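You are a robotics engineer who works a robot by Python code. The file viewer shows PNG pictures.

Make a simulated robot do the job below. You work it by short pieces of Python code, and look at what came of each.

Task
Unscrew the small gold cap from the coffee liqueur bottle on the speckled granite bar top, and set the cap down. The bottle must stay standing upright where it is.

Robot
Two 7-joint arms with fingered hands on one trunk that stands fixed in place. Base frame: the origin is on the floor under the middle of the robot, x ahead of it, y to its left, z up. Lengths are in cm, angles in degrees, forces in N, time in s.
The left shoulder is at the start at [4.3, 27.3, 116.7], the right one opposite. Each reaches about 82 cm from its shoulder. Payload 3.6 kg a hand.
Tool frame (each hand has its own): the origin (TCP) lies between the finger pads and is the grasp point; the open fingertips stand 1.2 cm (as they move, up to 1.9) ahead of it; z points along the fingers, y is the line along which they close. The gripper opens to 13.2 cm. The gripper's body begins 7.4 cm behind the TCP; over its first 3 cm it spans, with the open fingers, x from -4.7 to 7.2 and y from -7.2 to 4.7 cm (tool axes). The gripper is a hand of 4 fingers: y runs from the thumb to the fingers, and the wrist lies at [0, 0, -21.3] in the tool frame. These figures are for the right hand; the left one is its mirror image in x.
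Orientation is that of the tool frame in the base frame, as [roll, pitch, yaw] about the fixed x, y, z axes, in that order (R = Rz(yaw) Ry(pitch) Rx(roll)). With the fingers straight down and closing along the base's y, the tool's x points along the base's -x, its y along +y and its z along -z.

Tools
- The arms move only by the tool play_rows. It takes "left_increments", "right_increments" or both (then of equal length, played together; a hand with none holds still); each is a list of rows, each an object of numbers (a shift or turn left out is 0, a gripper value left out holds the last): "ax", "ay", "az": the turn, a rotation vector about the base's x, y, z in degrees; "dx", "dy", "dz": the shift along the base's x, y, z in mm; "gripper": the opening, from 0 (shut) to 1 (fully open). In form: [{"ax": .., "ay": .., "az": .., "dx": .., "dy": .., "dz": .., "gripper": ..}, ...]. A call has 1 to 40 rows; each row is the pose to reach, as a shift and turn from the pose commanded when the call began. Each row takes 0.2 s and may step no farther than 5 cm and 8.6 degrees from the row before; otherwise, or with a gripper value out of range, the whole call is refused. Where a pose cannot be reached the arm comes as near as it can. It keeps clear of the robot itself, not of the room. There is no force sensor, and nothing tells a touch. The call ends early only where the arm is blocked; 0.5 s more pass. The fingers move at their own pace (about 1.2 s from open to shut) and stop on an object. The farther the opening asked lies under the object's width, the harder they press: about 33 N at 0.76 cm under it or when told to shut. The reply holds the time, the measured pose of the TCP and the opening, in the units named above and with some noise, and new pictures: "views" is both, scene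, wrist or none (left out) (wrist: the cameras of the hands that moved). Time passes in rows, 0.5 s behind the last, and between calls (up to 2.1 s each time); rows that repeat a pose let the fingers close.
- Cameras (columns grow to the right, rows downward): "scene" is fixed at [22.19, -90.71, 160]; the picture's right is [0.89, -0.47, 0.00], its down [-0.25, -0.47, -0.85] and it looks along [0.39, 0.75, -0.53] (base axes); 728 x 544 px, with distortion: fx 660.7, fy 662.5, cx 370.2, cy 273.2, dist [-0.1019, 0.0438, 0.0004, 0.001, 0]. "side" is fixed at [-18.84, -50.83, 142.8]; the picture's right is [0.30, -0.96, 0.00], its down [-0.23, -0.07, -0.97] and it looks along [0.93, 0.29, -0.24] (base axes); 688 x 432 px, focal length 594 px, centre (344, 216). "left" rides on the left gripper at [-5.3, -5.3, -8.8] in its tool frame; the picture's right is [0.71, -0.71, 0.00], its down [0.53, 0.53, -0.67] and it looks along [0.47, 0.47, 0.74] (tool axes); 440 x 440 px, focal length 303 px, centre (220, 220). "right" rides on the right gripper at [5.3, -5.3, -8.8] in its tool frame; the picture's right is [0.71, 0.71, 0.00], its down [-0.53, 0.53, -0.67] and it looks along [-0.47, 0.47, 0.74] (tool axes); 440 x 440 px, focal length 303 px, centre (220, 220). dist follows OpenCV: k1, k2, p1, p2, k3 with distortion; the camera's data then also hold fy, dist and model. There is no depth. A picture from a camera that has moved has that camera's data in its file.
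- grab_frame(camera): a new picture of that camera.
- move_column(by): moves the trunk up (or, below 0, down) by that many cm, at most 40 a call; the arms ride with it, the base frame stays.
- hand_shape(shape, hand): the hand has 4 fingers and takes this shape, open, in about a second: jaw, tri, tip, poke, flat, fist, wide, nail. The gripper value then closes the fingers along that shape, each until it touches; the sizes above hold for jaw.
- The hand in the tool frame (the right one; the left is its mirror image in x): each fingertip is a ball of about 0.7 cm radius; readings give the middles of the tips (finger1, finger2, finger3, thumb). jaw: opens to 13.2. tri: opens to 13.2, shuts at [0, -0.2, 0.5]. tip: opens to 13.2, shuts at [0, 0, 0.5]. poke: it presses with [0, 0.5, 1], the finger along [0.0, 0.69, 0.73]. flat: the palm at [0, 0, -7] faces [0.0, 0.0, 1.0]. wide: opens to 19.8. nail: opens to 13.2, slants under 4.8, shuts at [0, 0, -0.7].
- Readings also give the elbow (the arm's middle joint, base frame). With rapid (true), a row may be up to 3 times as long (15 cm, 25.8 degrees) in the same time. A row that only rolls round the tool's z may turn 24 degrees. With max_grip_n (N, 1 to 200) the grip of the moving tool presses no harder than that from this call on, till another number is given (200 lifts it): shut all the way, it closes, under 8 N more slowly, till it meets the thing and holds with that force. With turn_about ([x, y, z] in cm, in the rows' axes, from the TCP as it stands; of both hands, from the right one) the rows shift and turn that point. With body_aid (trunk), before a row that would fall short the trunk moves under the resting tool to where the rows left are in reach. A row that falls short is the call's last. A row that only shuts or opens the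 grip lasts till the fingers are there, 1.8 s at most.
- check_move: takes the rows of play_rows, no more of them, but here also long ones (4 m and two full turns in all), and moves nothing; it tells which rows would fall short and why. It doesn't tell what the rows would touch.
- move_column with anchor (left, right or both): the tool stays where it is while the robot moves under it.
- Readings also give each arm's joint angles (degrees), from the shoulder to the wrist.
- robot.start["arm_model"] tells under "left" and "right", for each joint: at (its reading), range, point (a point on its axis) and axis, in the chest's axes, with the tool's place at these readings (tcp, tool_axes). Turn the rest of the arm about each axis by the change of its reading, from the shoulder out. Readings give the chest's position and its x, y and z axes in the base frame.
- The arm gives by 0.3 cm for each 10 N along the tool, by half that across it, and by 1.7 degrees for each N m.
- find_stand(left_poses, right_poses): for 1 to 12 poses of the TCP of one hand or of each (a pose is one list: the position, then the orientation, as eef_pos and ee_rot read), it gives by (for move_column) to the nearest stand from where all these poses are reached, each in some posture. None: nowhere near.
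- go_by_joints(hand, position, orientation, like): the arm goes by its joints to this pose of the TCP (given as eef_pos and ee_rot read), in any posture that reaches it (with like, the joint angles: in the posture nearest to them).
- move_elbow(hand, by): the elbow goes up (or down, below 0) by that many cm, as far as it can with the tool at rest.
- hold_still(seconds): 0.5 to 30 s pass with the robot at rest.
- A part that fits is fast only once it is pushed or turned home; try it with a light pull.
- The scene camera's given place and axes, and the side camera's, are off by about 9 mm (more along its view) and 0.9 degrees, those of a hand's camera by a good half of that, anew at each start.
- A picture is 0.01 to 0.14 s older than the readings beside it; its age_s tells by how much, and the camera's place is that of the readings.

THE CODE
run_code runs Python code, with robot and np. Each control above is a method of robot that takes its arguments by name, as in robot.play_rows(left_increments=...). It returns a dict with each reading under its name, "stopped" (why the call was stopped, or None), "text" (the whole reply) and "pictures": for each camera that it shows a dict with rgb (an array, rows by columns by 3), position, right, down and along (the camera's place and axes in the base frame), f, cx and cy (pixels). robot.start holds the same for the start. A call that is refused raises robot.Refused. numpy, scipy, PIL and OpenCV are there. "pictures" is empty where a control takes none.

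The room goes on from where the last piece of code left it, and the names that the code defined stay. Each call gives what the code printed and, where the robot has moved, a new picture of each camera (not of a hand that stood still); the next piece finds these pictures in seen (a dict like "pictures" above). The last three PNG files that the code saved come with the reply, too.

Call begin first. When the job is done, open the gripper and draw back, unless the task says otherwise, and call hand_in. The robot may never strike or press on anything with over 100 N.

Request:
begin()

```text
The code runs in /workdir/runs/start0.
clock: 0.0
left_eef_pos: [34.77, -6.77, 127.87]
left_ee_rot: [180.0, 0.1, -179.9]
left_gripper_width: 13.2
left_shape: jaw
left_fingertips: [[-7.29, -0.05, 0.52], [0.08, 7.29, 0.45], [7.24, 0.0, 0.54], [-0.01, -7.31, 0.44]]
left_joint angles: [131.8, 15.8, -60.8, 54.0, -61.2, 115.2, -11.3]
left_elbow: [27.15, 17.76, 135.52]
right_eef_pos: [35.31, -39.95, 131.33]
right_ee_rot: [-180.0, -0.1, 179.9]
right_gripper_width: 13.21
right_shape: jaw
right_fingertips: [[7.2, -0.07, 0.49], [-0.01, 7.22, 0.55], [-7.18, -0.04, 0.56], [0.04, -7.32, 0.45]]
right_joint angles: [-11.7, 146.7, 35.0, 70.3, -37.5, 112.7, 103.7]
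right_elbow: [9.81, -44.14, 139.4]
trunk travel left (down, up): [-41.2, 26.4]
chest position: [0.89, -0.12, 113.45]
chest axes: [[0.9994, 0.0, -0.034], [0.0, 1.0, 0.0001], [0.034, -0.0001, 0.9994]]
at 0 s; pictures: scene, right, left, side
```

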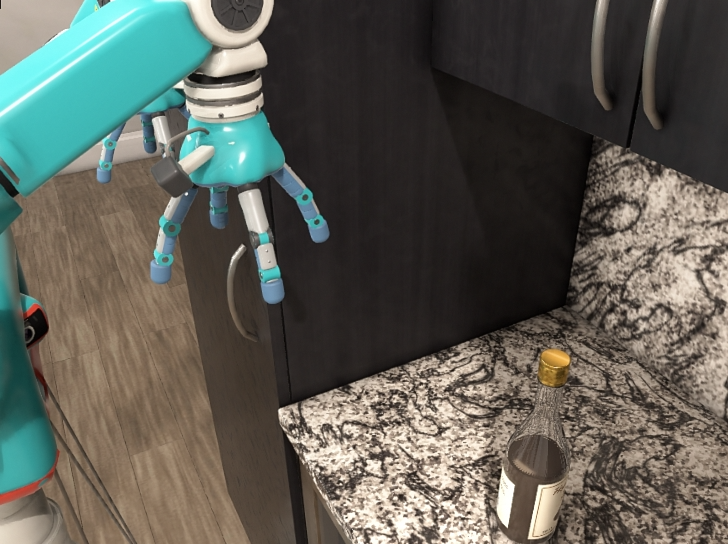

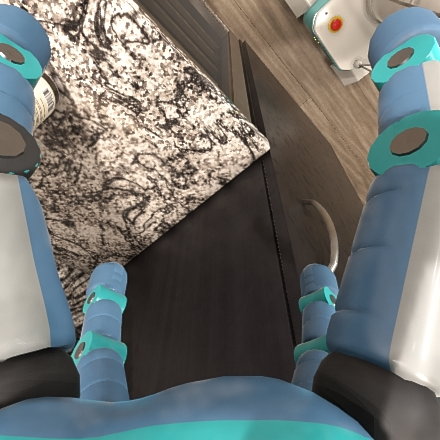

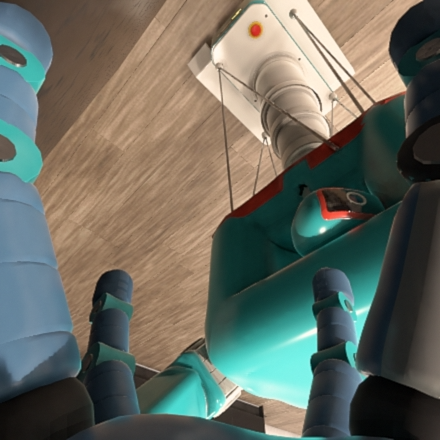

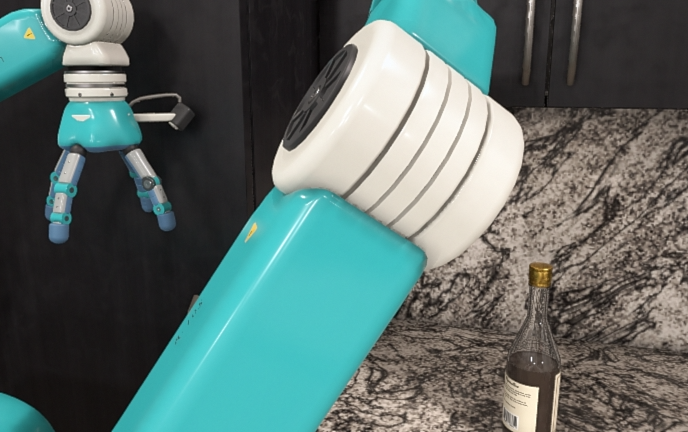

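```python
import json, cv2
from PIL import Image
s=robot.start
for k,v in s.items():
    if k not in('pictures','text'): print(k,v)
for c,p in s['pictures'].items():
    print(c,{k:(v if k!='rgb' else v.shape) for k,v in p.items()})
```

```text
stopped None
clock 0.0
left_eef_pos [34.77, -6.77, 127.87]
left_ee_rot [180.0, 0.1, -179.9]
left_gripper_width 13.2
left_shape jaw
left_fingertips [[-7.29, -0.05, 0.52], [0.08, 7.29, 0.45], [7.24, 0.0, 0.54], [-0.01, -7.31, 0.44]]
left_joint angles [131.8, 15.8, -60.8, 54.0, -61.2, 115.2, -11.3]
left_elbow [27.15, 17.76, 135.52]
right_eef_pos [35.31, -39.95, 131.33]
right_ee_rot [-180.0, -0.1, 179.9]
right_gripper_width 13.21
right_shape jaw
right_fingertips [[7.2, -0.07, 0.49], [-0.01, 7.22, 0.55], [-7.18, -0.04, 0.56], [0.04, -7.32, 0.45]]
right_joint angles [-11.7, 146.7, 35.0, 70.3, -37.5, 112.7, 103.7]
right_elbow [9.81, -44.14, 139.4]
trunk travel left (down, up) [-41.2, 26.4]
chest position [0.89, -0.12, 113.45]
chest axes [[0.9994, 0.0, -0.034], [0.0, 1.0, 0.0001], [0.034, -0.0001, 0.9994]]
arm_model {'left': {'at': [131.81, 15.82, -60.78, 54.0, -61.17, 115.22, -11.27], 'range': [[-66.0, 170.0], [-23.0, 147.0], [-147.0, 147.0], [2.0, 144.0], [-164.0, 164.0], [-115.0, 115.0], [-172.0, 172.0]], 'point': [[1.92, 21.46, 0.15], [3.41, 27.28, 3.35], [10.38, 25.22, 9.25], [25.65, 17.69, 23.23], [29.48, 10.6, 28.57], [32.65, -6.77, 37.04], [32.85, -6.77, 31.54]], 'axis': [[0.0002, -0.9554, -0.2955], [-0.6672, -0.2202, 0.7116], [-0.7447, 0.2197, -0.6302], [0.5737, -0.2718, -0.7727], [-0.1618, 0.8871, -0.4322], [0.9801, 0.1957, 0.0347], [-0.0354, 0.0001, 0.9994]], 'slides': [False, False, False, False, False, False, False], 'tcp': [33.41, -6.77, 15.76], 'tool_axes': [[-0.9994, -0.0003, -0.0354], [-0.0003, 1.0, -0.0001], [0.0354, -0.0001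, -0.9994]]}, 'right': {'at': [-11.66, 146.73, 35.01, 70.31, -37.54, 112.74, 103.67], 'range': [[-66.0, 170.0], [-23.0, 147.0], [-147.0, 147.0], [2.0, 144.0], [-164.0, 164.0], [-115.0, 115.0], [-172.0, 172.0]], 'point': [[1.92, -21.45, 0.15], [1.51, -28.24, 0.19], [2.71, -33.41, 7.9], [8.11, -44.23, 26.32], [15.72, -44.17, 32.28], [33.0, -39.92, 40.45], [33.19, -39.92, 34.96]], 'axis': [[-0.0002, -0.9553, 0.2956], [-0.9795, 0.0598, 0.1924], [0.1281, -0.5525, 0.8236], [-0.4346, 0.7152, 0.5474], [0.8825, 0.2169, 0.4173], [-0.235, 0.972, -0.0081], [0.0346, 0.0001, -0.9994]], 'slides': [False, False, False, False, False, False, False], 'tcp': [33.74, -39.92, 19.18], 'tool_axes': [[-0.9994, 0.0012, -0.0346], [0.0012, 1.0, 0.0001], [0.0346, 0.0001, -0.9994]]}}
scene {'position': array([ 22.19, -90.71, 160.  ]), 'right': array([ 0.8853, -0.465 ,  0.    ]), 'down': array([-0.2472, -0.4707, -0.8469]), 'along': array([ 0.3938,  0.7498, -0.5317]), 'f': 660.7, 'cx': 370.2, 'cy': 273.2, 'fy': 662.5, 'dist': array([-0.1019,  0.0438,  0.0004,  0.001 ,  0.    ]), 'model': 'radial', 'age_s': 0.076, 'rgb': (544, 728, 3)}
right {'position': array([ 29.94, -45.2 , 140.07]), 'right': array([-7.074e-01,  7.068e-01,  2.000e-04]), 'down': array([0.5257, 0.5259, 0.6686]), 'along': array([ 0.4725,  0.4731, -0.7436]), 'f': 303.3, 'cx': 220.0, 'cy': 220.0, 'age_s': 0.076, 'rgb': (440, 440, 3)}
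left {'position': array([ 40.15, -12.1 , 136.58]), 'right': array([-7.072e-01, -7.070e-01,  1.000e-04]), 'down': array([-0.5263,  0.5265,  0.6678]), 'along': array([-0.4722,  0.4722, -0.7443]), 'f': 303.3, 'cx': 220.0, 'cy': 220.0, 'age_s': 0.062, 'rgb': (440, 440, 3)}
side {'position': array([-18.84, -50.83, 142.8 ]), 'right': array([ 0.2951, -0.9555,  0.    ]), 'down': array([-0.226 , -0.0698, -0.9716]), 'along': array([ 0.9283,  0.2868, -0.2365]), 'f': 593.5, 'cx': 344.0, 'cy': 216.0, 'age_s': 0.089, 'rgb': (432, 688, 3)}
at 0 s; pictures: none, as the robot has not moved
```

```python
from scipy.spatial.transform import Rotation as Rot
def ray(p,u,v):
    fx=p['f']; fy=p.get('fy',fx)
    if 'dist' in p:
        K=np.array([[fx,0,p['cx']],[0,fy,p['cy']],[0,0,1.]])
        x,y=cv2.undistortPoints(np.array([[[u,v]]],float),K,np.array(p['dist'],float))[0,0]
    else: x,y=(u-p['cx'])/fx,(v-p['cy'])/fy
    d=x*np.array(p['right'])+y*np.array(p['down'])+np.array(p['along'])
    return np.array(p['position'],float),d/np.linalg.norm(d)
def proj(p,X):
    X=np.atleast_2d(np.array(X,float))-np.array(p['position'])
    c=np.stack([X@p['right'],X@p['down'],X@p['along']],1)
    fx=p['f']; fy=p.get('fy',fx)
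    K=np.array([[fx,0,p['cx']],[0,fy,p['cy']],[0,0,1.]])
    return cv2.projectPoints(c,np.zeros(3),np.zeros(3),K,np.array(p.get('dist',np.zeros(5)),float))[0][:,0]
def tri(*rays):
    A=np.zeros((3,3));b=np.zeros(3)
    for o,d in rays:
        M=np.eye(3)-np.outer(d,d);A+=M;b+=M@o
    X=np.linalg.solve(A,b)
    return X,[float(np.linalg.norm(np.cross(X-o,d))) for o,d in rays]
def onz(r,z):
    o,d=r;return o+d*(z-o[2])/d[2]
def crop(p,box,k,name):
    im=Image.fromarray(p['rgb']).crop(box);im=im.resize((im.width*k,im.height*k),Image.BICUBIC);im.save(name)
P0=robot.start['pictures']
crop(P0['scene'],(470,334,610,544),5,'a.png')
crop(P0['side'],(470,252,610,432),5,'b.png')
crop(P0['right'],(0,0,300,340),3,'c.png')
print(tri(ray(P0['scene'],555.5,357),ray(P0['side'],541,265)))
print('corner',tri(ray(P0['scene'],279,409),ray(P0['right'],270,150)))
```

```text
(array([ 62.93769919, -53.64836569, 117.25508787]), [0.18924191353218847, 0.18924191353216543])
corner (array([ 43.83516934, -18.46105745,  88.80400159]), [0.4895053234741239, 0.4895053234741379])
at 0 s; pictures: a.png, b.png, c.png
```

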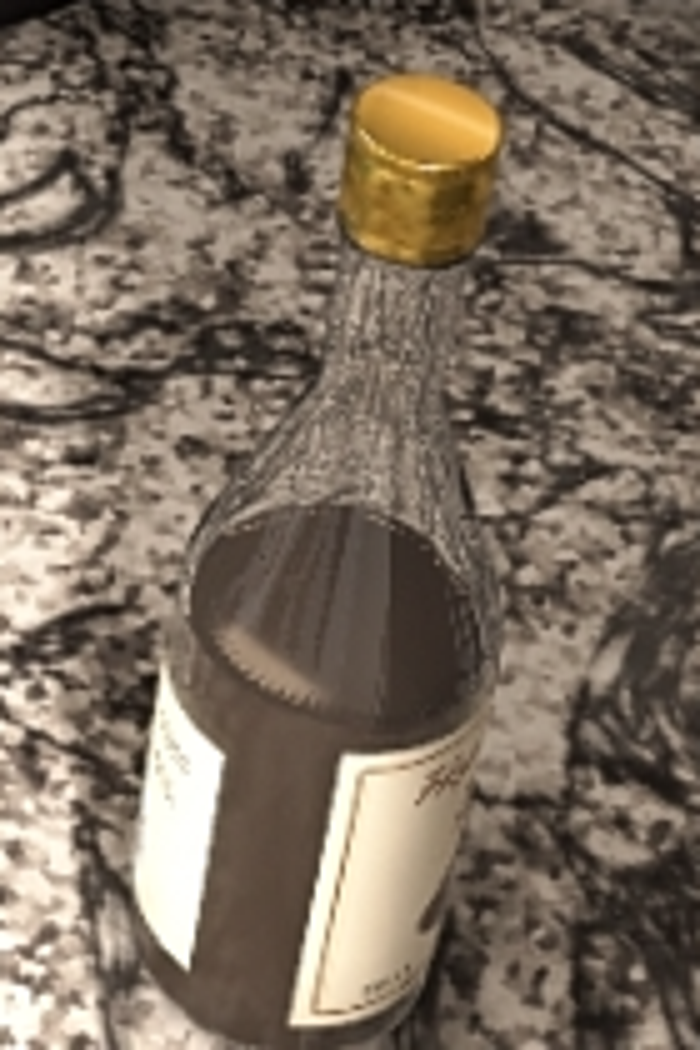

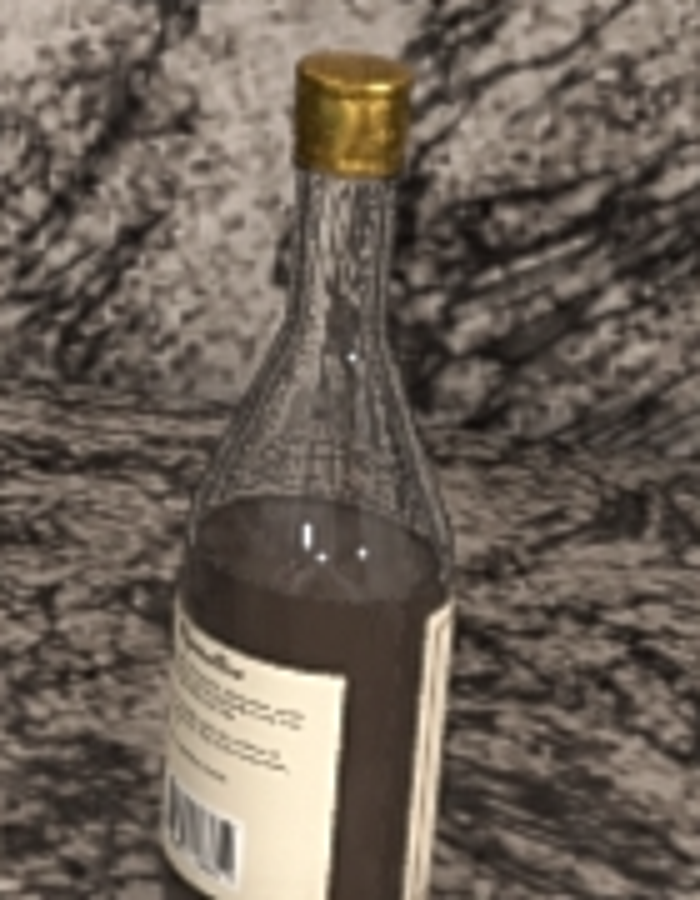

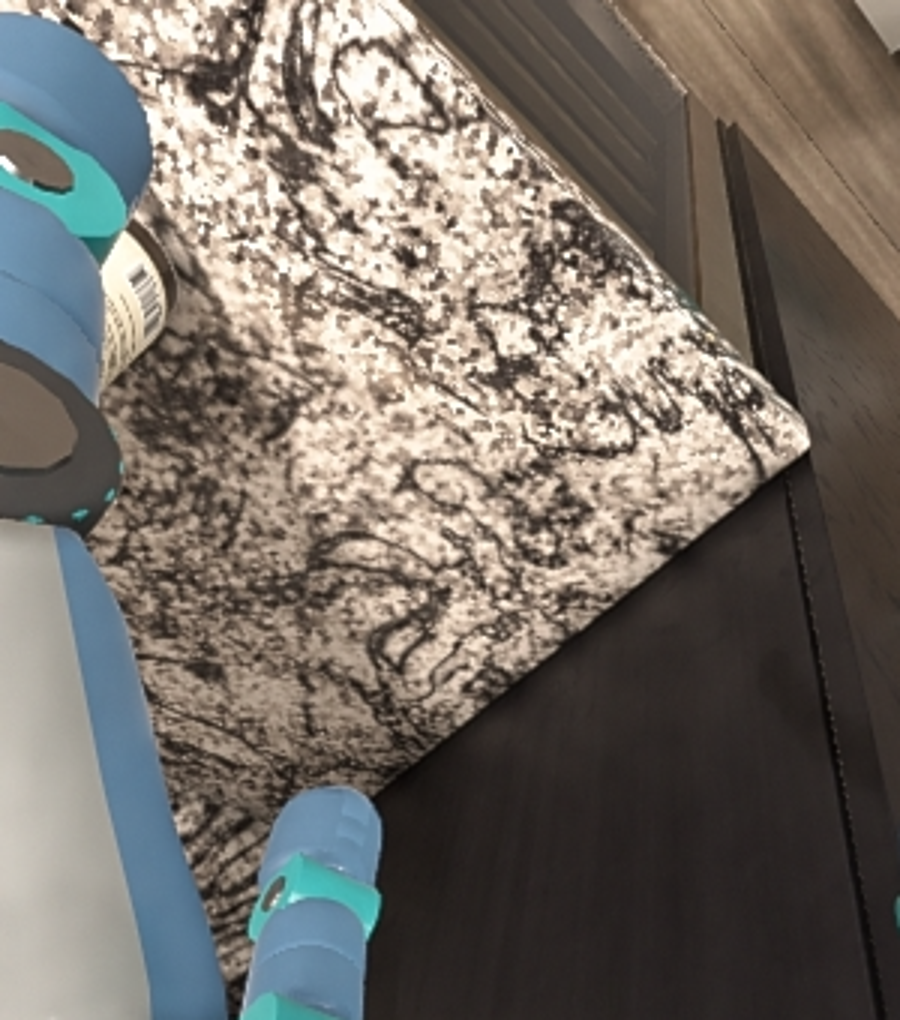

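```python
sc=P0['scene'];sd=P0['side'];rc=P0['right']
for z in (88,90,92):
    print(z,'corner',onz(ray(sc,279,409),z).round(1),'back corner',onz(ray(sc,565,306),z).round(1),'edge',onz(ray(sc,355,543),z).round(1),'wall',onz(ray(sc,727,428),z).round(1), 'bottle foot',onz(ray(sc,524,545),z).round(1))
    print('   r corner',onz(ray(rc,270,150),z).round(1),onz(ray(rc,133,0),z).round(1),onz(ray(rc,126,264),z).round(1), 'foot',onz(ray(rc,58,95),z).round(1))
print('upper cab door gap',tri(ray(sc,628,147),ray(sd,546,107)))
print('handle ends',tri(ray(sc,608,107),ray(sd,527,83)),tri(ray(sc,657,126),ray(sd,571,83)))
def eul(R): return Rot.from_matrix(R).as_euler('xyz',degrees=True)
def Rm(e): return Rot.from_euler('xyz',e,degrees=True).as_matrix()
def frame(z,y):
    z=np.array(z,float);z/=np.linalg.norm(z);y=np.array(y,float);y-=z*(y@z);y/=np.linalg.norm(y)
    return np.stack([np.cross(y,z),y,z],1)
for zz in (100,110,116):
  for yaw in (-54,-40,-70):
    R=frame([np.cos(np.radians(yaw)),np.sin(np.radians(yaw)),0],[-np.sin(np.radians(yaw)),np.cos(np.radians(yaw)),0])
    try:
        r=robot.find_stand(left_poses=[[63,-53.6,zz]+list(eul(R))])
        print(zz,yaw,r['text'])
    except Exception as e: print(e)
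```

```text
88 corner [ 44.6 -17.6  88. ] back corner [103.1 -16.9  88. ] edge [ 44.3 -44.5  88. ] wall [103.1 -53.7  88. ] bottle foot [ 62.8 -54.8  88. ]
   r corner [ 43.5 -18.   88. ] [ 42.4 -49.9  88. ] [ 91.8 -18.6  88. ] foot [ 62.3 -51.4  88. ]
90 corner [ 44.  -19.6  90. ] back corner [100.8 -19.   90. ] edge [ 43.7 -45.8  90. ] wall [100.9 -54.8  90. ] bottle foot [ 61.7 -55.8  90. ]
   r corner [ 43.  -19.1  90. ] [ 41.9 -49.7  90. ] [ 89.4 -19.6  90. ] foot [ 61.1 -51.2  90. ]
92 corner [ 43.3 -21.7  92. ] back corner [ 98.6 -21.   92. ] edge [ 43.1 -47.1  92. ] wall [ 98.6 -55.8  92. ] bottle foot [ 60.6 -56.8  92. ]
   r corner [ 42.5 -20.1  92. ] [ 41.4 -49.5  92. ] [ 87.  -20.6  92. ] foot [ 59.8 -50.9  92. ]
upper cab door gap (array([ 68.18972   , -52.76547651, 138.38148708]), [0.33524587716887366, 0.3352458771689035])
handle ends (array([ 67.60878068, -50.11362713, 141.47759404]), [0.2116686890378739, 0.21166868903786057]) (array([ 67.61519903, -55.72739971, 141.51175623]), [0.2183804263374798, 0.21838042633747493])
solution.py:74: UserWarning: Gimbal lock detected. Setting third angle to zero since it is not possible to uniquely determine all angles.
100 -54 by: None
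100 -40 by: None
100 -70 by: None
110 -54 by: None
110 -40 by: None
110 -70 by: None
116 -54 by: None
116 -40 by: None
116 -70 by: None
at 0 s; pictures: scene, side
```

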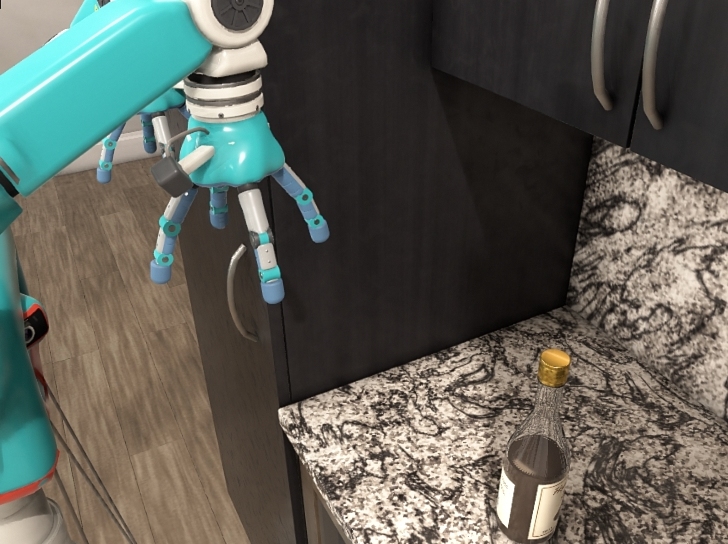

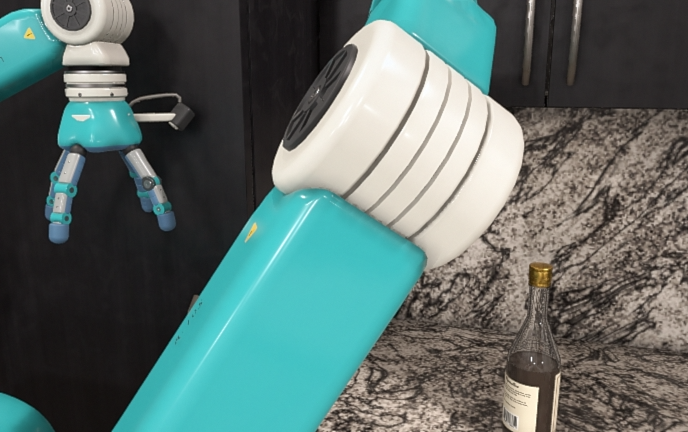

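```python
import warnings; warnings.filterwarnings('ignore')
def dirv(yaw,down):
    y=np.radians(yaw);d=np.radians(down);return np.array([np.cos(y)*np.cos(d),np.sin(y)*np.cos(d),-np.sin(d)])
def Rh(yaw,down,roll=0):
    R=frame(dirv(yaw,down),[-np.sin(np.radians(yaw)),np.cos(np.radians(yaw)),0])
    return R@Rot.from_euler('z',roll,degrees=True).as_matrix()
def fs(hand,poses):
    try:
        r=robot.find_stand(**{hand+'_poses':[[float(a) for a in list(p)+list(eul(R))] for p,R in poses]})
        return r.get('by',r['text'])
    except Exception as e: return 'ERR '+str(e)
for dn in (90,80,70,60,45,20,0.5):
    print('right down',dn,fs('right',[([63,-53.6,116],Rh(-24,dn))]))
for z in (95,105,115):
    for f in (0.6,0.7,0.75,0.8,0.85,0.9,0.95):
        p=np.array([4.3,27.3])+f*np.array([58.7,-81])
        print('left',z,f,p.round(1),fs('left',[([p[0],p[1],z],Rh(-54,1))]))
```

```text
right down 90 None
right down 80 None
right down 70 None
right down 60 20.0
right down 45 10.0
right down 20 0.0
right down 0.5 0.0
left 95 0.6 [ 39.5 -21.3] 0.0
left 95 0.7 [ 45.4 -29.4] -30.0
left 95 0.75 [ 48.3 -33.4] -40.0
left 95 0.8 [ 51.3 -37.5] None
left 95 0.85 [ 54.2 -41.6] None
left 95 0.9 [ 57.1 -45.6] None
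left 95 0.95 [ 60.1 -49.7] None
left 105 0.6 [ 39.5 -21.3] 0.0
left 105 0.7 [ 45.4 -29.4] -10.0
left 105 0.75 [ 48.3 -33.4] -30.0
left 105 0.8 [ 51.3 -37.5] None
left 105 0.85 [ 54.2 -41.6] None
left 105 0.9 [ 57.1 -45.6] None
left 105 0.95 [ 60.1 -49.7] None
left 115 0.6 [ 39.5 -21.3] 0.0
left 115 0.7 [ 45.4 -29.4] 0.0
left 115 0.75 [ 48.3 -33.4] None
left 115 0.8 [ 51.3 -37.5] None
left 115 0.85 [ 54.2 -41.6] None
left 115 0.9 [ 57.1 -45.6] None
left 115 0.95 [ 60.1 -49.7] None
at 0 s; pictures: scene, side
```

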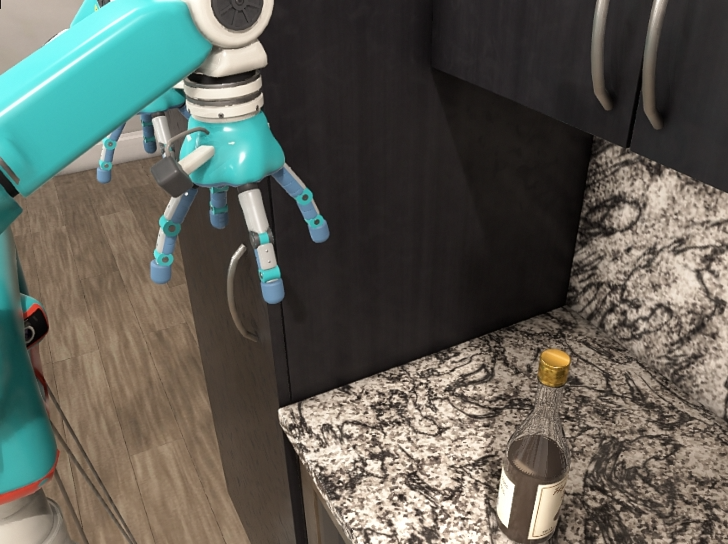

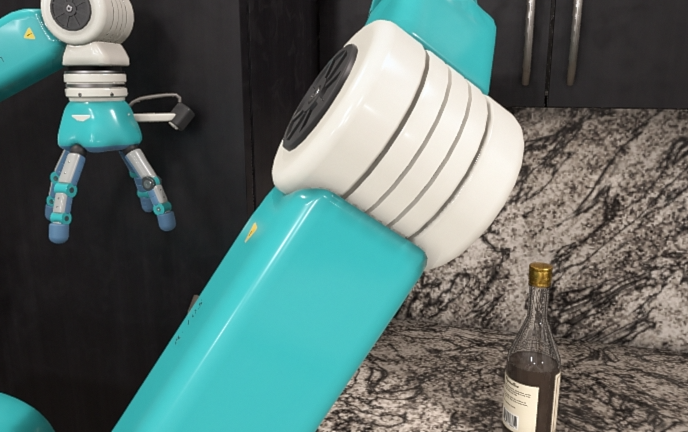

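```python
def show(r,h='right'):
    print('t',r.get('clock'),'stop',r.get('stopped'),h,r[h+'_eef_pos'],r[h+'_ee_rot'],'w',r[h+'_gripper_width'])
    print('   tips',r[h+'_fingertips'],'q',r[h+'_joint angles'],'elbow',r[h+'_elbow'])
r=robot.move_column(by=10);print(r['text'])
for sh in ('tri','tip','nail','jaw'):
    r=robot.hand_shape(shape=sh,hand='right');print(sh);show(r)
    r=robot.play_rows(right_increments=[{'gripper':0.25}]);show(r)
r=robot.play_rows(right_increments=[{'gripper':1}]);show(r)
last=r
```

```text
clock: 1.8
left_eef_pos: [34.92, -6.79, 137.85]
left_ee_rot: [180.0, 0.1, -179.9]
left_gripper_width: 13.2
left_shape: jaw
left_fingertips: [[-7.29, -0.05, 0.52], [0.08, 7.29, 0.45], [7.24, 0.0, 0.54], [-0.01, -7.31, 0.44]]
left_joint angles: [130.5, 15.3, -61.4, 52.7, -61.2, 115.1, -12.7]
left_elbow: [26.59, 17.71, 145.79]
right_eef_pos: [35.27, -39.94, 141.2]
right_ee_rot: [-180.0, -0.1, 179.9]
right_gripper_width: 13.21
right_shape: jaw
right_fingertips: [[7.2, -0.07, 0.49], [-0.01, 7.22, 0.55], [-7.18, -0.04, 0.56], [0.04, -7.32, 0.45]]
right_joint angles: [-15.7, 146.7, 38.0, 69.0, -38.5, 113.1, 103.8]
right_elbow: [9.98, -44.24, 149.24]
trunk travel left (down, up): [-51.2, 16.4]
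chest position: [0.28, -0.01, 123.43]
chest axes: [[1.0, 0.0, -0.0092], [0.0, 1.0, 0.0001], [0.0092, -0.0001, 1.0]]
tri
t 2.7 stop None right [35.28, -39.9, 141.22] [-180.0, -0.1, 179.9] w 13.21
   tips [[7.2, -0.07, 0.49], [-0.01, 7.22, 0.55], [-7.18, -0.04, 0.56], [0.04, -7.32, 0.45]] q [-15.8, 146.8, 38.1, 69.0, -38.5, 113.1, 103.8] elbow [9.7, -44.14, 149.23]
t 5.8 stop None right [35.11, -40.05, 141.36] [-180.0, -0.1, 179.9] w 3.24
   tips [[2.31, -0.07, 0.49], [-0.06, 2.35, 0.54], [-2.32, 0.05, 0.53], [-0.04, -2.33, 0.51]] q [-15.8, 146.9, 38.1, 68.6, -38.5, 113.4, 103.7] elbow [9.7, -44.14, 149.23]
tip
t 6.7 stop None right [35.12, -40.02, 141.38] [-180.0, -0.1, 179.9] w 12.42
   tips [[9.35, -0.01, -0.58], [-0.13, 7.11, 0.6], [-9.28, 0.08, -0.52], [-0.04, -7.14, 0.57]] q [-15.8, 147.0, 38.1, 68.6, -38.5, 113.4, 103.7] elbow [10.11, -44.19, 149.25]
t 9.4 stop None right [35.12, -40.02, 141.38] [-180.0, -0.1, 179.9] w 3.16
   tips [[9.54, -0.03, -0.89], [-0.05, 2.09, 0.5], [-9.61, 0.0, -0.92], [0.03, -2.35, 0.49]] q [-15.8, 147.0, 38.1, 68.6, -38.5, 113.4, 103.7] elbow [10.11, -44.19, 149.25]
nail
t 10.3 stop None right [35.12, -40.02, 141.38] [-180.0, -0.1, 179.9] w 12.25
   tips [[9.54, -0.03, -0.89], [0.02, 7.06, 0.58], [-9.61, 0.0, -0.92], [0.02, -7.17, 0.47]] q [-15.8, 147.0, 38.1, 68.6, -38.5, 113.4, 103.7] elbow [10.11, -44.19, 149.25]
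t 12.9 stop None right [35.12, -40.02, 141.38] [-180.0, -0.1, 179.9] w 3.27
   tips [[9.54, -0.03, -0.89], [-0.01, 2.25, -0.73], [-9.61, 0.0, -0.92], [0.01, -2.42, -0.63]] q [-15.8, 147.0, 38.1, 68.6, -38.5, 113.4, 103.7] elbow [10.11, -44.19, 149.25]
jaw
t 13.8 stop None right [35.12, -40.02, 141.38] [-180.0, -0.1, 179.9] w 12.94
   tips [[7.23, 0.02, 0.7], [0.03, 7.13, 0.6], [-7.18, 0.01, 0.45], [0.01, -7.17, 0.51]] q [-15.8, 147.0, 38.1, 68.6, -38.5, 113.4, 103.7] elbow [10.11, -44.19, 149.25]
t 16.5 stop None right [35.12, -40.02, 141.38] [-180.0, -0.1, 179.9] w 3.21
   tips [[2.28, -0.04, 0.51], [0.01, 2.28, 0.45], [-2.31, 0.09, 0.48], [-0.05, -2.32, 0.43]] q [-15.8, 147.0, 38.1, 68.6, -38.5, 113.4, 103.7] elbow [10.11, -44.19, 149.25]
t 17.9 stop None right [35.12, -40.02, 141.38] [-180.0, -0.1, 179.9] w 13.08
   tips [[7.31, -0.04, 0.48], [-0.01, 7.23, 0.47], [-7.3, 0.05, 0.51], [-0.12, -7.29, 0.51]] q [-15.8, 147.0, 38.1, 68.6, -38.5, 113.4, 103.7] elbow [10.11, -44.19, 149.25]
at 18 s; pictures: scene, right, left, side
```

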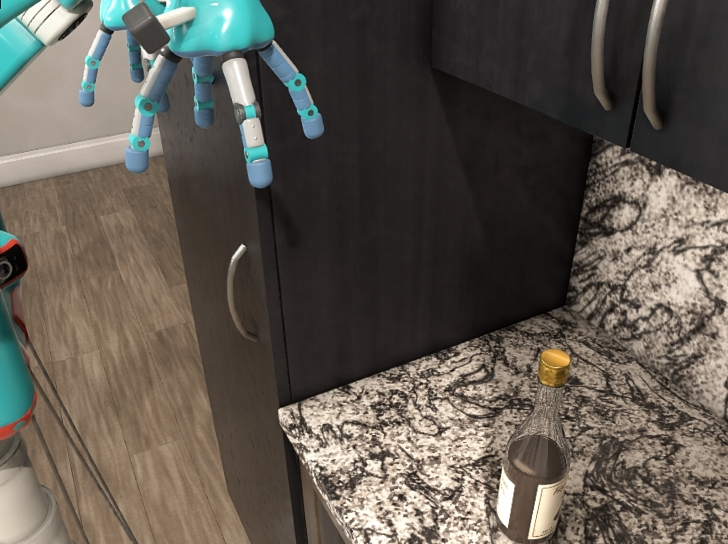

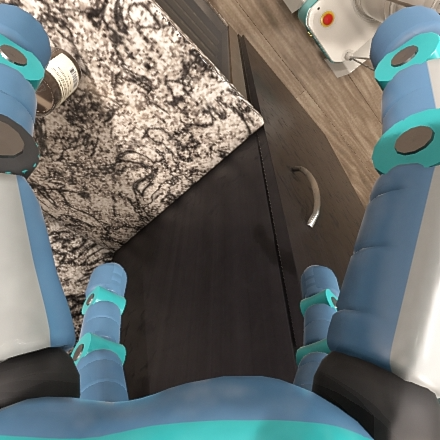

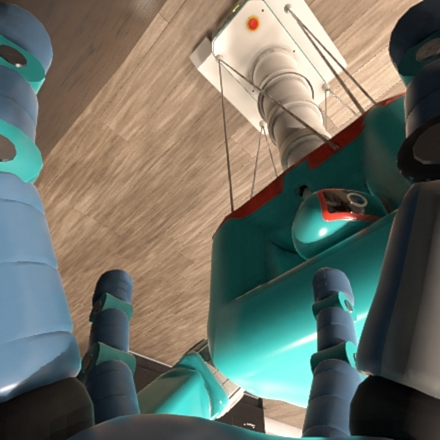

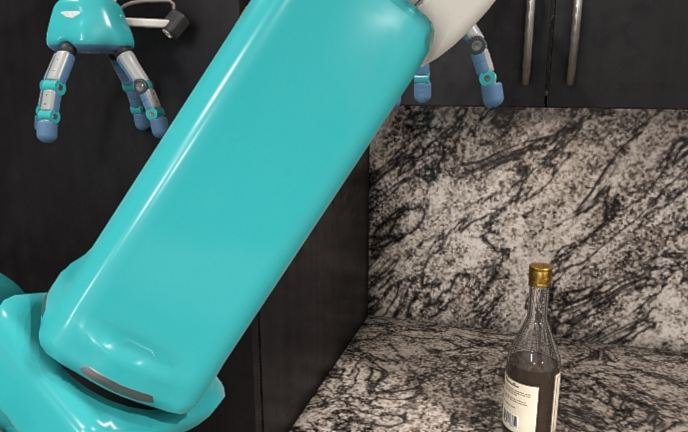

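```python
cmd={'right':[np.array([35.12,-40.02,141.38]),Rm([-180,-0.1,179.9])],'left':[np.array([34.92,-6.79,137.85]),Rm([180,0.1,-179.9])]}
def rows_for(h,poses):
    p0,R0=cmd[h];rows=[]
    for it in poses:
        p,R=it[0],it[1]
        d=(np.array(p)-p0)*10;a=Rot.from_matrix(R@R0.T).as_rotvec(degrees=True)
        row=dict(dx=float(d[0]),dy=float(d[1]),dz=float(d[2]),ax=float(a[0]),ay=float(a[1]),az=float(a[2]))
        if len(it)>2 and it[2] is not None: row['gripper']=float(it[2])
        rows.append(row)
    return rows
def interp(p0,R0,p,R,step=2.5,astep=5,nmin=1):
    p=np.array(p,float);rv=Rot.from_matrix(R@R0.T).as_rotvec()
    n=int(max(nmin,np.ceil(np.linalg.norm(p-p0)/step),np.ceil(np.degrees(np.linalg.norm(rv))/astep)))
    return [(p0+(p-p0)*t,Rot.from_rotvec(rv*t).as_matrix()@R0) for t in np.arange(1,n+1)/n]
def play(h,poses,views=None,**kw):
    global last
    if views: kw['views']=views
    r=robot.play_rows(**{h+'_increments':rows_for(h,poses)},**kw)
    last=r
    if r['stopped']: print('STOPPED',r['stopped']);print(r['text'])
    cmd[h]=[np.array(poses[-1][0],float),poses[-1][1]]
    return r
def goto(h,p,R=None,step=2.5,astep=5,nmin=1,**kw):
    if R is None: R=cmd[h][1]
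    return play(h,interp(*cmd[h],p,R,step,astep,nmin),**kw)
def chk(h,poses):
    return robot.check_move(**{h+'_increments':rows_for(h,poses)})['text']
def err(r=None,h='right'):
    r=r or last
    dp=np.array(r[h+'_eef_pos'])-cmd[h][0];da=Rot.from_matrix(Rm(r[h+'_ee_rot'])@cmd[h][1].T).as_rotvec(degrees=True)
    print('   meas-cmd',dp.round(2),da.round(2));return dp,da
C=np.array([63,-53.6,116.])
R1=Rh(-24,45);p1=C-18*R1[:,2]
print(p1)
t=chk('right',interp(*cmd['right'],p1,R1));print(t)
```

```text
[ 51.37246462 -48.42308771 128.72792206]
every row is in reach
right fingertips at the last pose, as now bent (base frame): [[47.0, -46.4, 123.3], [54.7, -41.8, 128.4], [56.4, -50.6, 133.6], [48.8, -55.1, 128.4]]
at 18 s; pictures: scene, side
```

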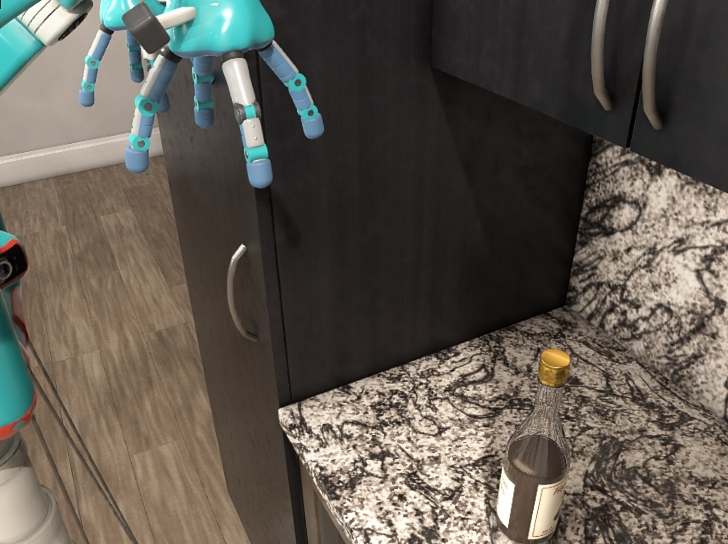

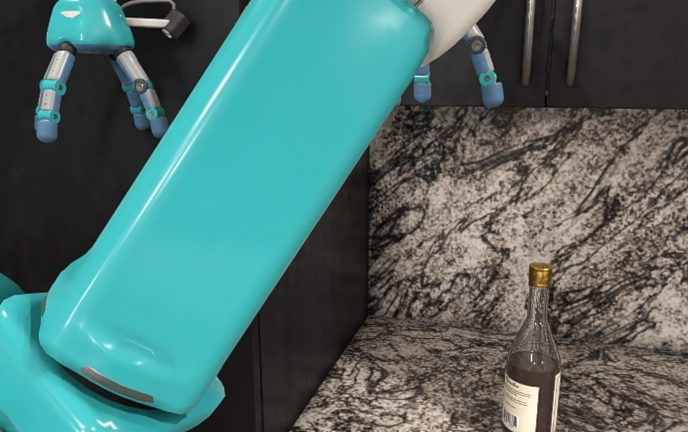

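```python
r=goto('right',p1,R1);show(r);err()
r=robot.hand_shape(shape='tip',hand='right');show(r)
```

```text
t 20.6 stop None right [51.37, -48.21, 128.82] [-180.0, 45.0, 156.0] w 13.08
   tips [[7.31, -0.04, 0.48], [-0.01, 7.23, 0.47], [-7.3, 0.05, 0.51], [-0.12, -7.29, 0.51]] q [-18.6, 137.2, 24.2, 98.6, -82.5, 52.3, 147.5] elbow [9.52, -49.13, 145.63]
   meas-cmd [-0.    0.21  0.09] [-0.  0. -0.]
t 21.5 stop None right [51.4, -48.4, 128.8] [-180.0, 45.0, 156.0] w 13.08
   tips [[9.3, 0.02, -0.62], [-0.01, 7.23, 0.47], [-9.22, 0.04, -0.66], [-0.03, -7.2, 0.47]] q [-18.5, 137.1, 24.2, 98.4, -82.3, 52.4, 147.1] elbow [9.52, -49.13, 145.63]
at 21 s; pictures: scene, right, side
```

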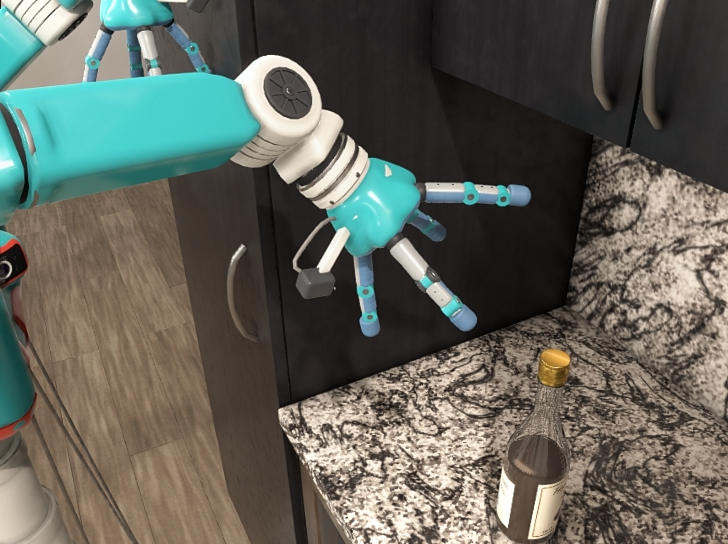

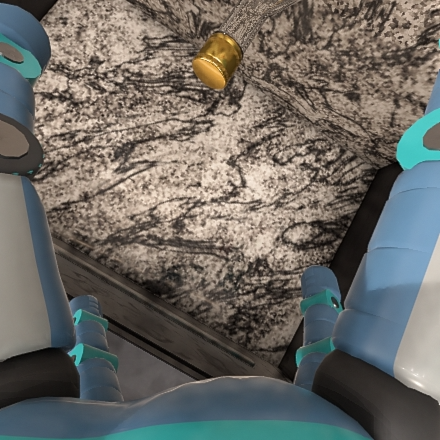

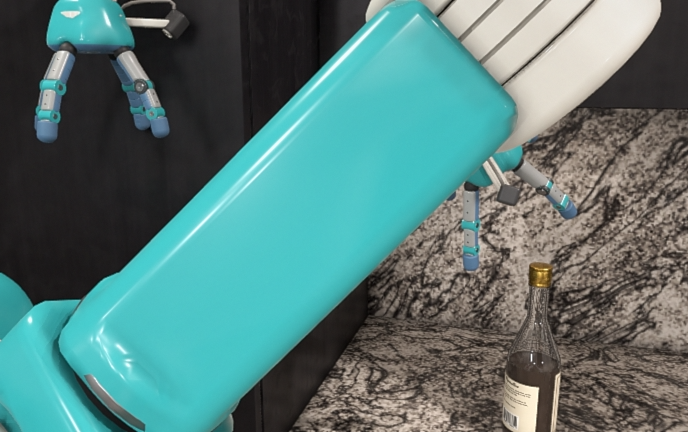

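```python
obs=[]
def snap(tag=''):
    r=robot.play_rows(right_increments=[{}],views='both')
    pics=dict(r['pictures'])
    if 'side' not in pics: pics.update(robot.grab_frame(camera='side')['pictures'])
    o=dict(tag=tag,r={k:v for k,v in r.items() if k!='pictures'},pics=pics,cmd=[cmd['right'][0].copy(),cmd['right'][1].copy()])
    obs.append(o);return o
o=snap('a');print(o['pics'].keys())
views=[(-24,45,0,8),(10,45,0,8),(10,25,0,8),(-24,25,0,8),(-60,25,0,8),(-60,45,0,8),(-24,45,0,8)]
seq=[];pp,RR=cmd['right']
for y,d,ro,dist in views:
    R=Rh(y,d,ro);p=C-dist*R[:,2];seq.append((p,R))
print(chk('right',seq))
```

```text
dict_keys(['scene', 'right', 'side'])
right hand would fall short: row 5, 6, 7 (row 5: joint 1, 2 at its end (1 is at the shoulder); short by 1.7 cm and 12.0 degrees; another posture of the arm reaches the last pose; with body_aid the robot looks for a place from which the rows are in reach)
right fingertips at the last pose, as now bent (base frame): [[51.1, -48.2, 115.5], [61.1, -44.7, 121.4], [63.5, -53.7, 129.2], [55.3, -57.9, 121.4]]
at 22 s; pictures: scene, side
```

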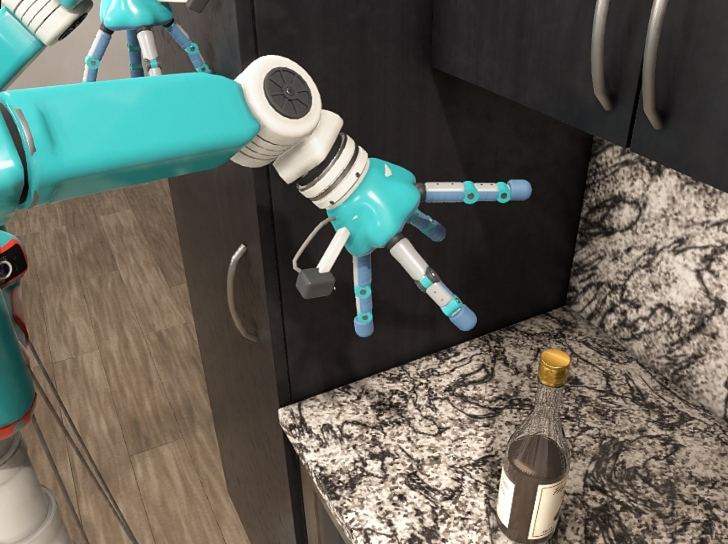

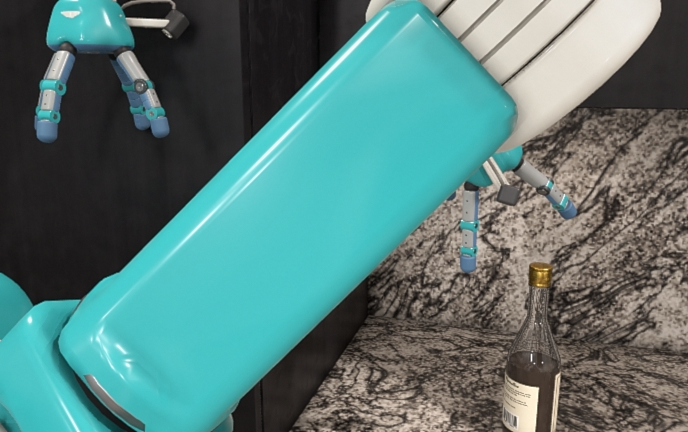

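```python
r=robot.move_elbow(hand='right',by=-25);show(r);print(r['text'][-300:]);last=r;err()
print(chk('right',seq))
```

```text
t 23.6 stop None right [51.45, -48.37, 128.72] [-179.9, 45.0, 156.0] w 13.07
   tips [[9.65, -0.01, -1.01], [-0.01, 7.23, 0.47], [-9.57, 0.02, -0.89], [-0.03, -7.2, 0.47]] q [-63.3, 125.2, 83.3, 96.9, -100.8, 72.5, 146.7] elbow [11.62, -53.96, 138.16]
, 125.2, 83.3, 96.9, -100.8, 72.5, 146.7]
right_elbow: [11.62, -53.96, 138.16]
right hand out of reach, approached as far as the arm can: row 1
trunk travel left (down, up): [-51.2, 16.4]
chest position: [0.3, -0.04, 123.55]
chest axes: [[1.0, 0.0, -0.009], [0.0, 1.0, 0.0002], [0.009, -0.0002, 1.0]]
   meas-cmd [ 0.08  0.05 -0.01] [-0.06  0.03 -0.07]
right hand would fall short: row 5, 6, 7 (row 5: joint 1, 2 at its end (1 is at the shoulder); short by 1.7 cm and 12.0 degrees; another posture of the arm reaches the last pose; with body_aid the robot looks for a place from which the rows are in reach)
right fingertips at the last pose, as now bent (base frame): [[51.0, -48.2, 115.6], [61.1, -44.7, 121.4], [63.5, -53.7, 129.2], [55.3, -57.9, 121.4]]
at 24 s; pictures: scene, side
```

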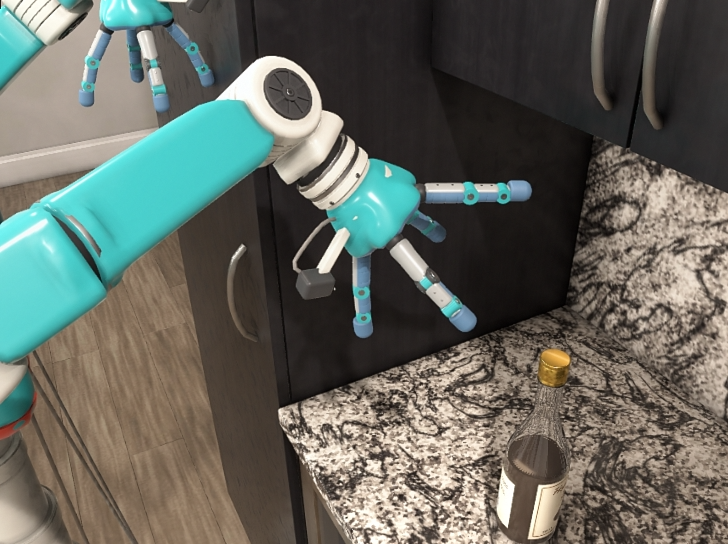

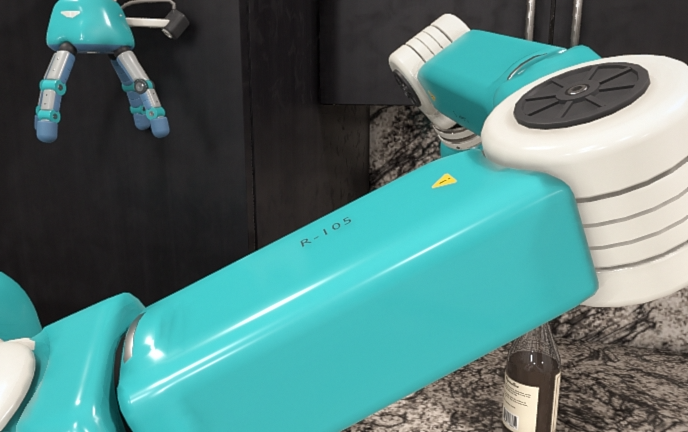

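```python
from scipy.optimize import least_squares
AM=robot.start['arm_model']
def fk(h,q,chest=None):
    m=AM[h];chest=chest or CH
    T=np.eye(4);pts=[];axs=[]
    for i in range(7):
        a=np.array(m['axis'][i]);a=a/np.linalg.norm(a);p=np.array(m['point'][i])
        pts.append(T[:3,:3]@p+T[:3,3]);axs.append(T[:3,:3]@a)
        Ri=Rot.from_rotvec(a*np.radians(q[i]-m['at'][i])).as_matrix();Ti=np.eye(4);Ti[:3,:3]=Ri;Ti[:3,3]=p-Ri@p
        T=T@Ti
    p=T[:3,:3]@np.array(m['tcp'])+T[:3,3];R=T[:3,:3]@np.array(m['tool_axes']).T
    cp,cR=chest
    return cp+cR@p,cR@R,np.array([cp+cR@x for x in pts]),np.array([cR@x for x in axs])
def chest_of(r): return (np.array(r['chest position']),np.array(r['chest axes']).T)
CH=chest_of(last)
p,R,pts,_=fk('right',last['right_joint angles']);print(p,eul(R),pts[3])
def ik(h,p,R,q0,w=0.003,chest=None):
    lo,hi=np.array(AM[h]['range']).T
    def f(q):
        pp,RR,_,_=fk(h,q,chest)
        return np.r_[pp-p,Rot.from_matrix(RR@R.T).as_rotvec(degrees=True)*0.3,w*(q-q0)]
    s=least_squares(f,np.clip(q0,lo+3,hi-3),bounds=(lo+2,hi-2))
    return s.x,np.linalg.norm(s.fun[:6])
q0=np.array([60,30,-40,70,0,40,60.])
for dn in (45,30,10):
  for y in (-80,-60,-24,10,30):
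    q,e=ik('right',C,Rh(y,dn),q0);print(dn,y,q.round(0),round(e,2),fk('right',q)[2][3].round(0))
```

```text
[ 51.34286586 -48.36269563 128.92728903] [-179.89607764   45.02886851  155.93807139] [ 11.77787075 -53.90173962 138.19077545]
45 -80 [  77.   46.  -43.   46. -157.  102.  170.] 0.02 [ 32. -42. 125.]
45 -60 [  80.   63.  -67.   67. -131.   88.  170.] 0.01 [ 28. -48. 128.]
45 -24 [  68.   77.  -56.   80. -119.   64.  139.] 0.01 [ 21. -54. 127.]
45 10 [ 73.  83. -68.  69. -75.  47.  81.] 0.01 [ 19. -55. 130.]
45 30 [ 74.  76. -67.  50. -53.  61.  43.] 0.0 [ 22. -53. 129.]
30 -80 [  76.   45.  -51.   49. -162.  101.  170.] 1.89 [ 32. -42. 124.]
30 -60 [  65.   58.  -48.   77. -160.   94.  170.] 0.01 [ 27. -49. 122.]
30 -24 [  46.   71.  -30.   91. -145.   64.  144.] 0.01 [ 19. -55. 120.]
30 10 [ 64.  88. -67.  79. -71.  25.  79.] 0.01 [ 16. -57. 129.]
30 30 [ 60.  80. -56.  58. -41.  49.  33.] 0.0 [ 19. -55. 126.]
10 -80 [  71.   44.  -60.   56.   -0. -103.    3.] 0.0 [ 32. -42. 120.]
10 -60 [ 66.  60. -63.  81.   5. -93.   4.] 0.0 [ 27. -49. 122.]
10 -24 [ 57.  82. -64.  98.   5. -52.   6.] 0.01 [ 18. -56. 125.]
10 10 [ 40.  86. -46.  83. -30.   4.  31.] 0.0 [ 14. -58. 124.]
10 30 [ 40.  75. -33.  60. -25.  41.  12.] 0.0 [ 17. -56. 120.]
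at 24 s; pictures: none, as the robot has not moved
```

```python
pb=np.array([40,-47,130.])
r=goto('right',pb);show(r)
Rb=Rh(-24,45,180)
qb,e=ik('right',pb,Rb,np.array([68,77,-56,100,-119,64,-41.]));print(qb.round(0),e)
qa=np.array(r['right_joint angles'])
for t in np.linspace(0,1,9):
    p,R,pts,_=fk('right',qa+(qb-qa)*t);print(p.round(0),pts[3].round(0),pts[5].round(0))
```

```text
t 25.1 stop None right [39.97, -46.83, 130.17] [-180.0, 45.1, 155.9] w 13.07
   tips [[9.65, -0.01, -1.01], [-0.01, 7.23, 0.47], [-9.57, 0.02, -0.89], [-0.03, -7.2, 0.47]] q [-52.7, 109.5, 85.3, 119.4, -97.5, 85.0, 151.5] elbow [4.06, -56.95, 135.87]
[ 79. 113. -46. 126. -95.  83. -28.] 0.0013688817029428842
[ 40. -47. 130.] [  4. -57. 136.] [ 26. -41. 145.]
[ 40. -47. 130.] [  4. -57. 136.] [ 26. -40. 145.]
[ 40. -46. 130.] [  5. -57. 136.] [ 27. -40. 145.]
[ 40. -46. 130.] [  5. -57. 136.] [ 27. -40. 144.]
[ 41. -47. 130.] [  5. -57. 136.] [ 27. -40. 145.]
[ 41. -47. 130.] [  5. -57. 137.] [ 27. -40. 145.]
[ 40. -47. 130.] [  4. -57. 137.] [ 27. -40. 145.]
[ 40. -47. 130.] [  4. -57. 137.] [ 27. -41. 145.]
[ 40. -47. 130.] [  4. -57. 136.] [ 26. -41. 145.]
at 25 s; pictures: scene, right, side
```

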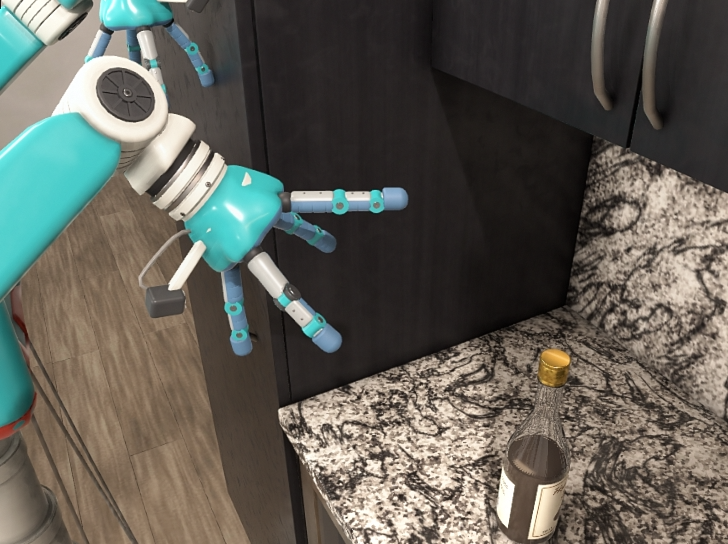

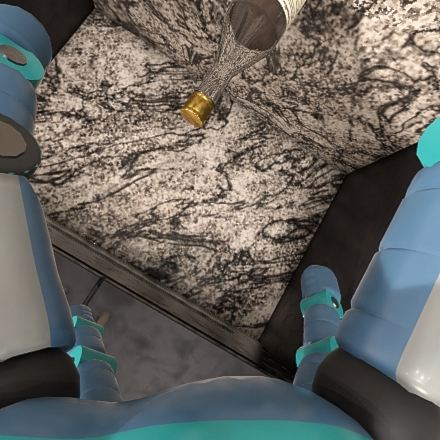

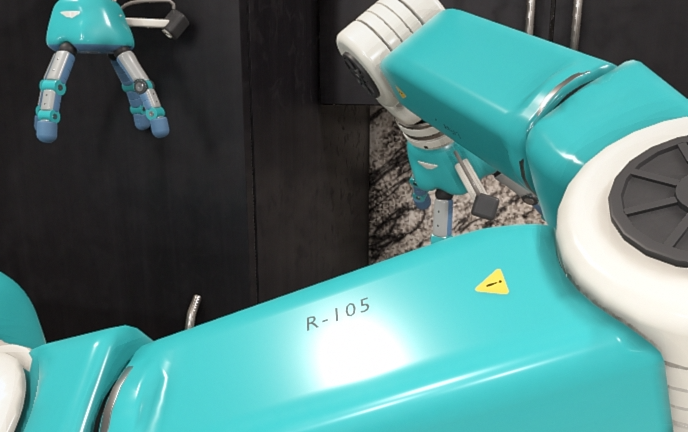

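```python
snap('back')
qb,e=ik('right',pb,Rb,np.array([68,90,-46,126,-110,83,-28.]),w=0.02);print(qb.round(0),e)
r=robot.go_by_joints(hand='right',position=[float(x) for x in pb],orientation=[float(x) for x in eul(Rb)],like=[float(x) for x in qb]);last=r
show(r);cmd['right']=[pb.copy(),Rb];err()
views=[(-24,45,180,8),(15,45,180,8),(15,20,180,8),(-24,20,180,8),(-60,20,180,8),(-60,45,180,8),(-24,45,180,8)]
seq=[(C-dist*Rh(y,d,ro)[:,2],Rh(y,d,ro)) for y,d,ro,dist in views]
print(chk('right',seq))
```

```text
[ 74. 113. -42. 126. -94.  83. -28.] 0.05439217420236657
t 30.3 stop None right [40.08, -47.03, 129.94] [-179.6, -44.8, -24.2] w 13.07
   tips [[9.65, -0.01, -1.01], [-0.01, 7.23, 0.47], [-9.57, 0.02, -0.89], [-0.03, -7.2, 0.47]] q [-67.2, 109.2, 98.5, 119.5, -98.3, 84.0, -28.5] elbow [3.93, -56.88, 136.32]
   meas-cmd [ 0.08 -0.03 -0.06] [0.34 0.07 0.08]
every row is in reach
right fingertips at the last pose, as now bent (base frame): [[63.4, -53.8, 129.2], [55.2, -58.1, 121.3], [51.0, -48.3, 115.5], [61.1, -44.9, 121.3]]
at 30 s; pictures: scene, right, side
```

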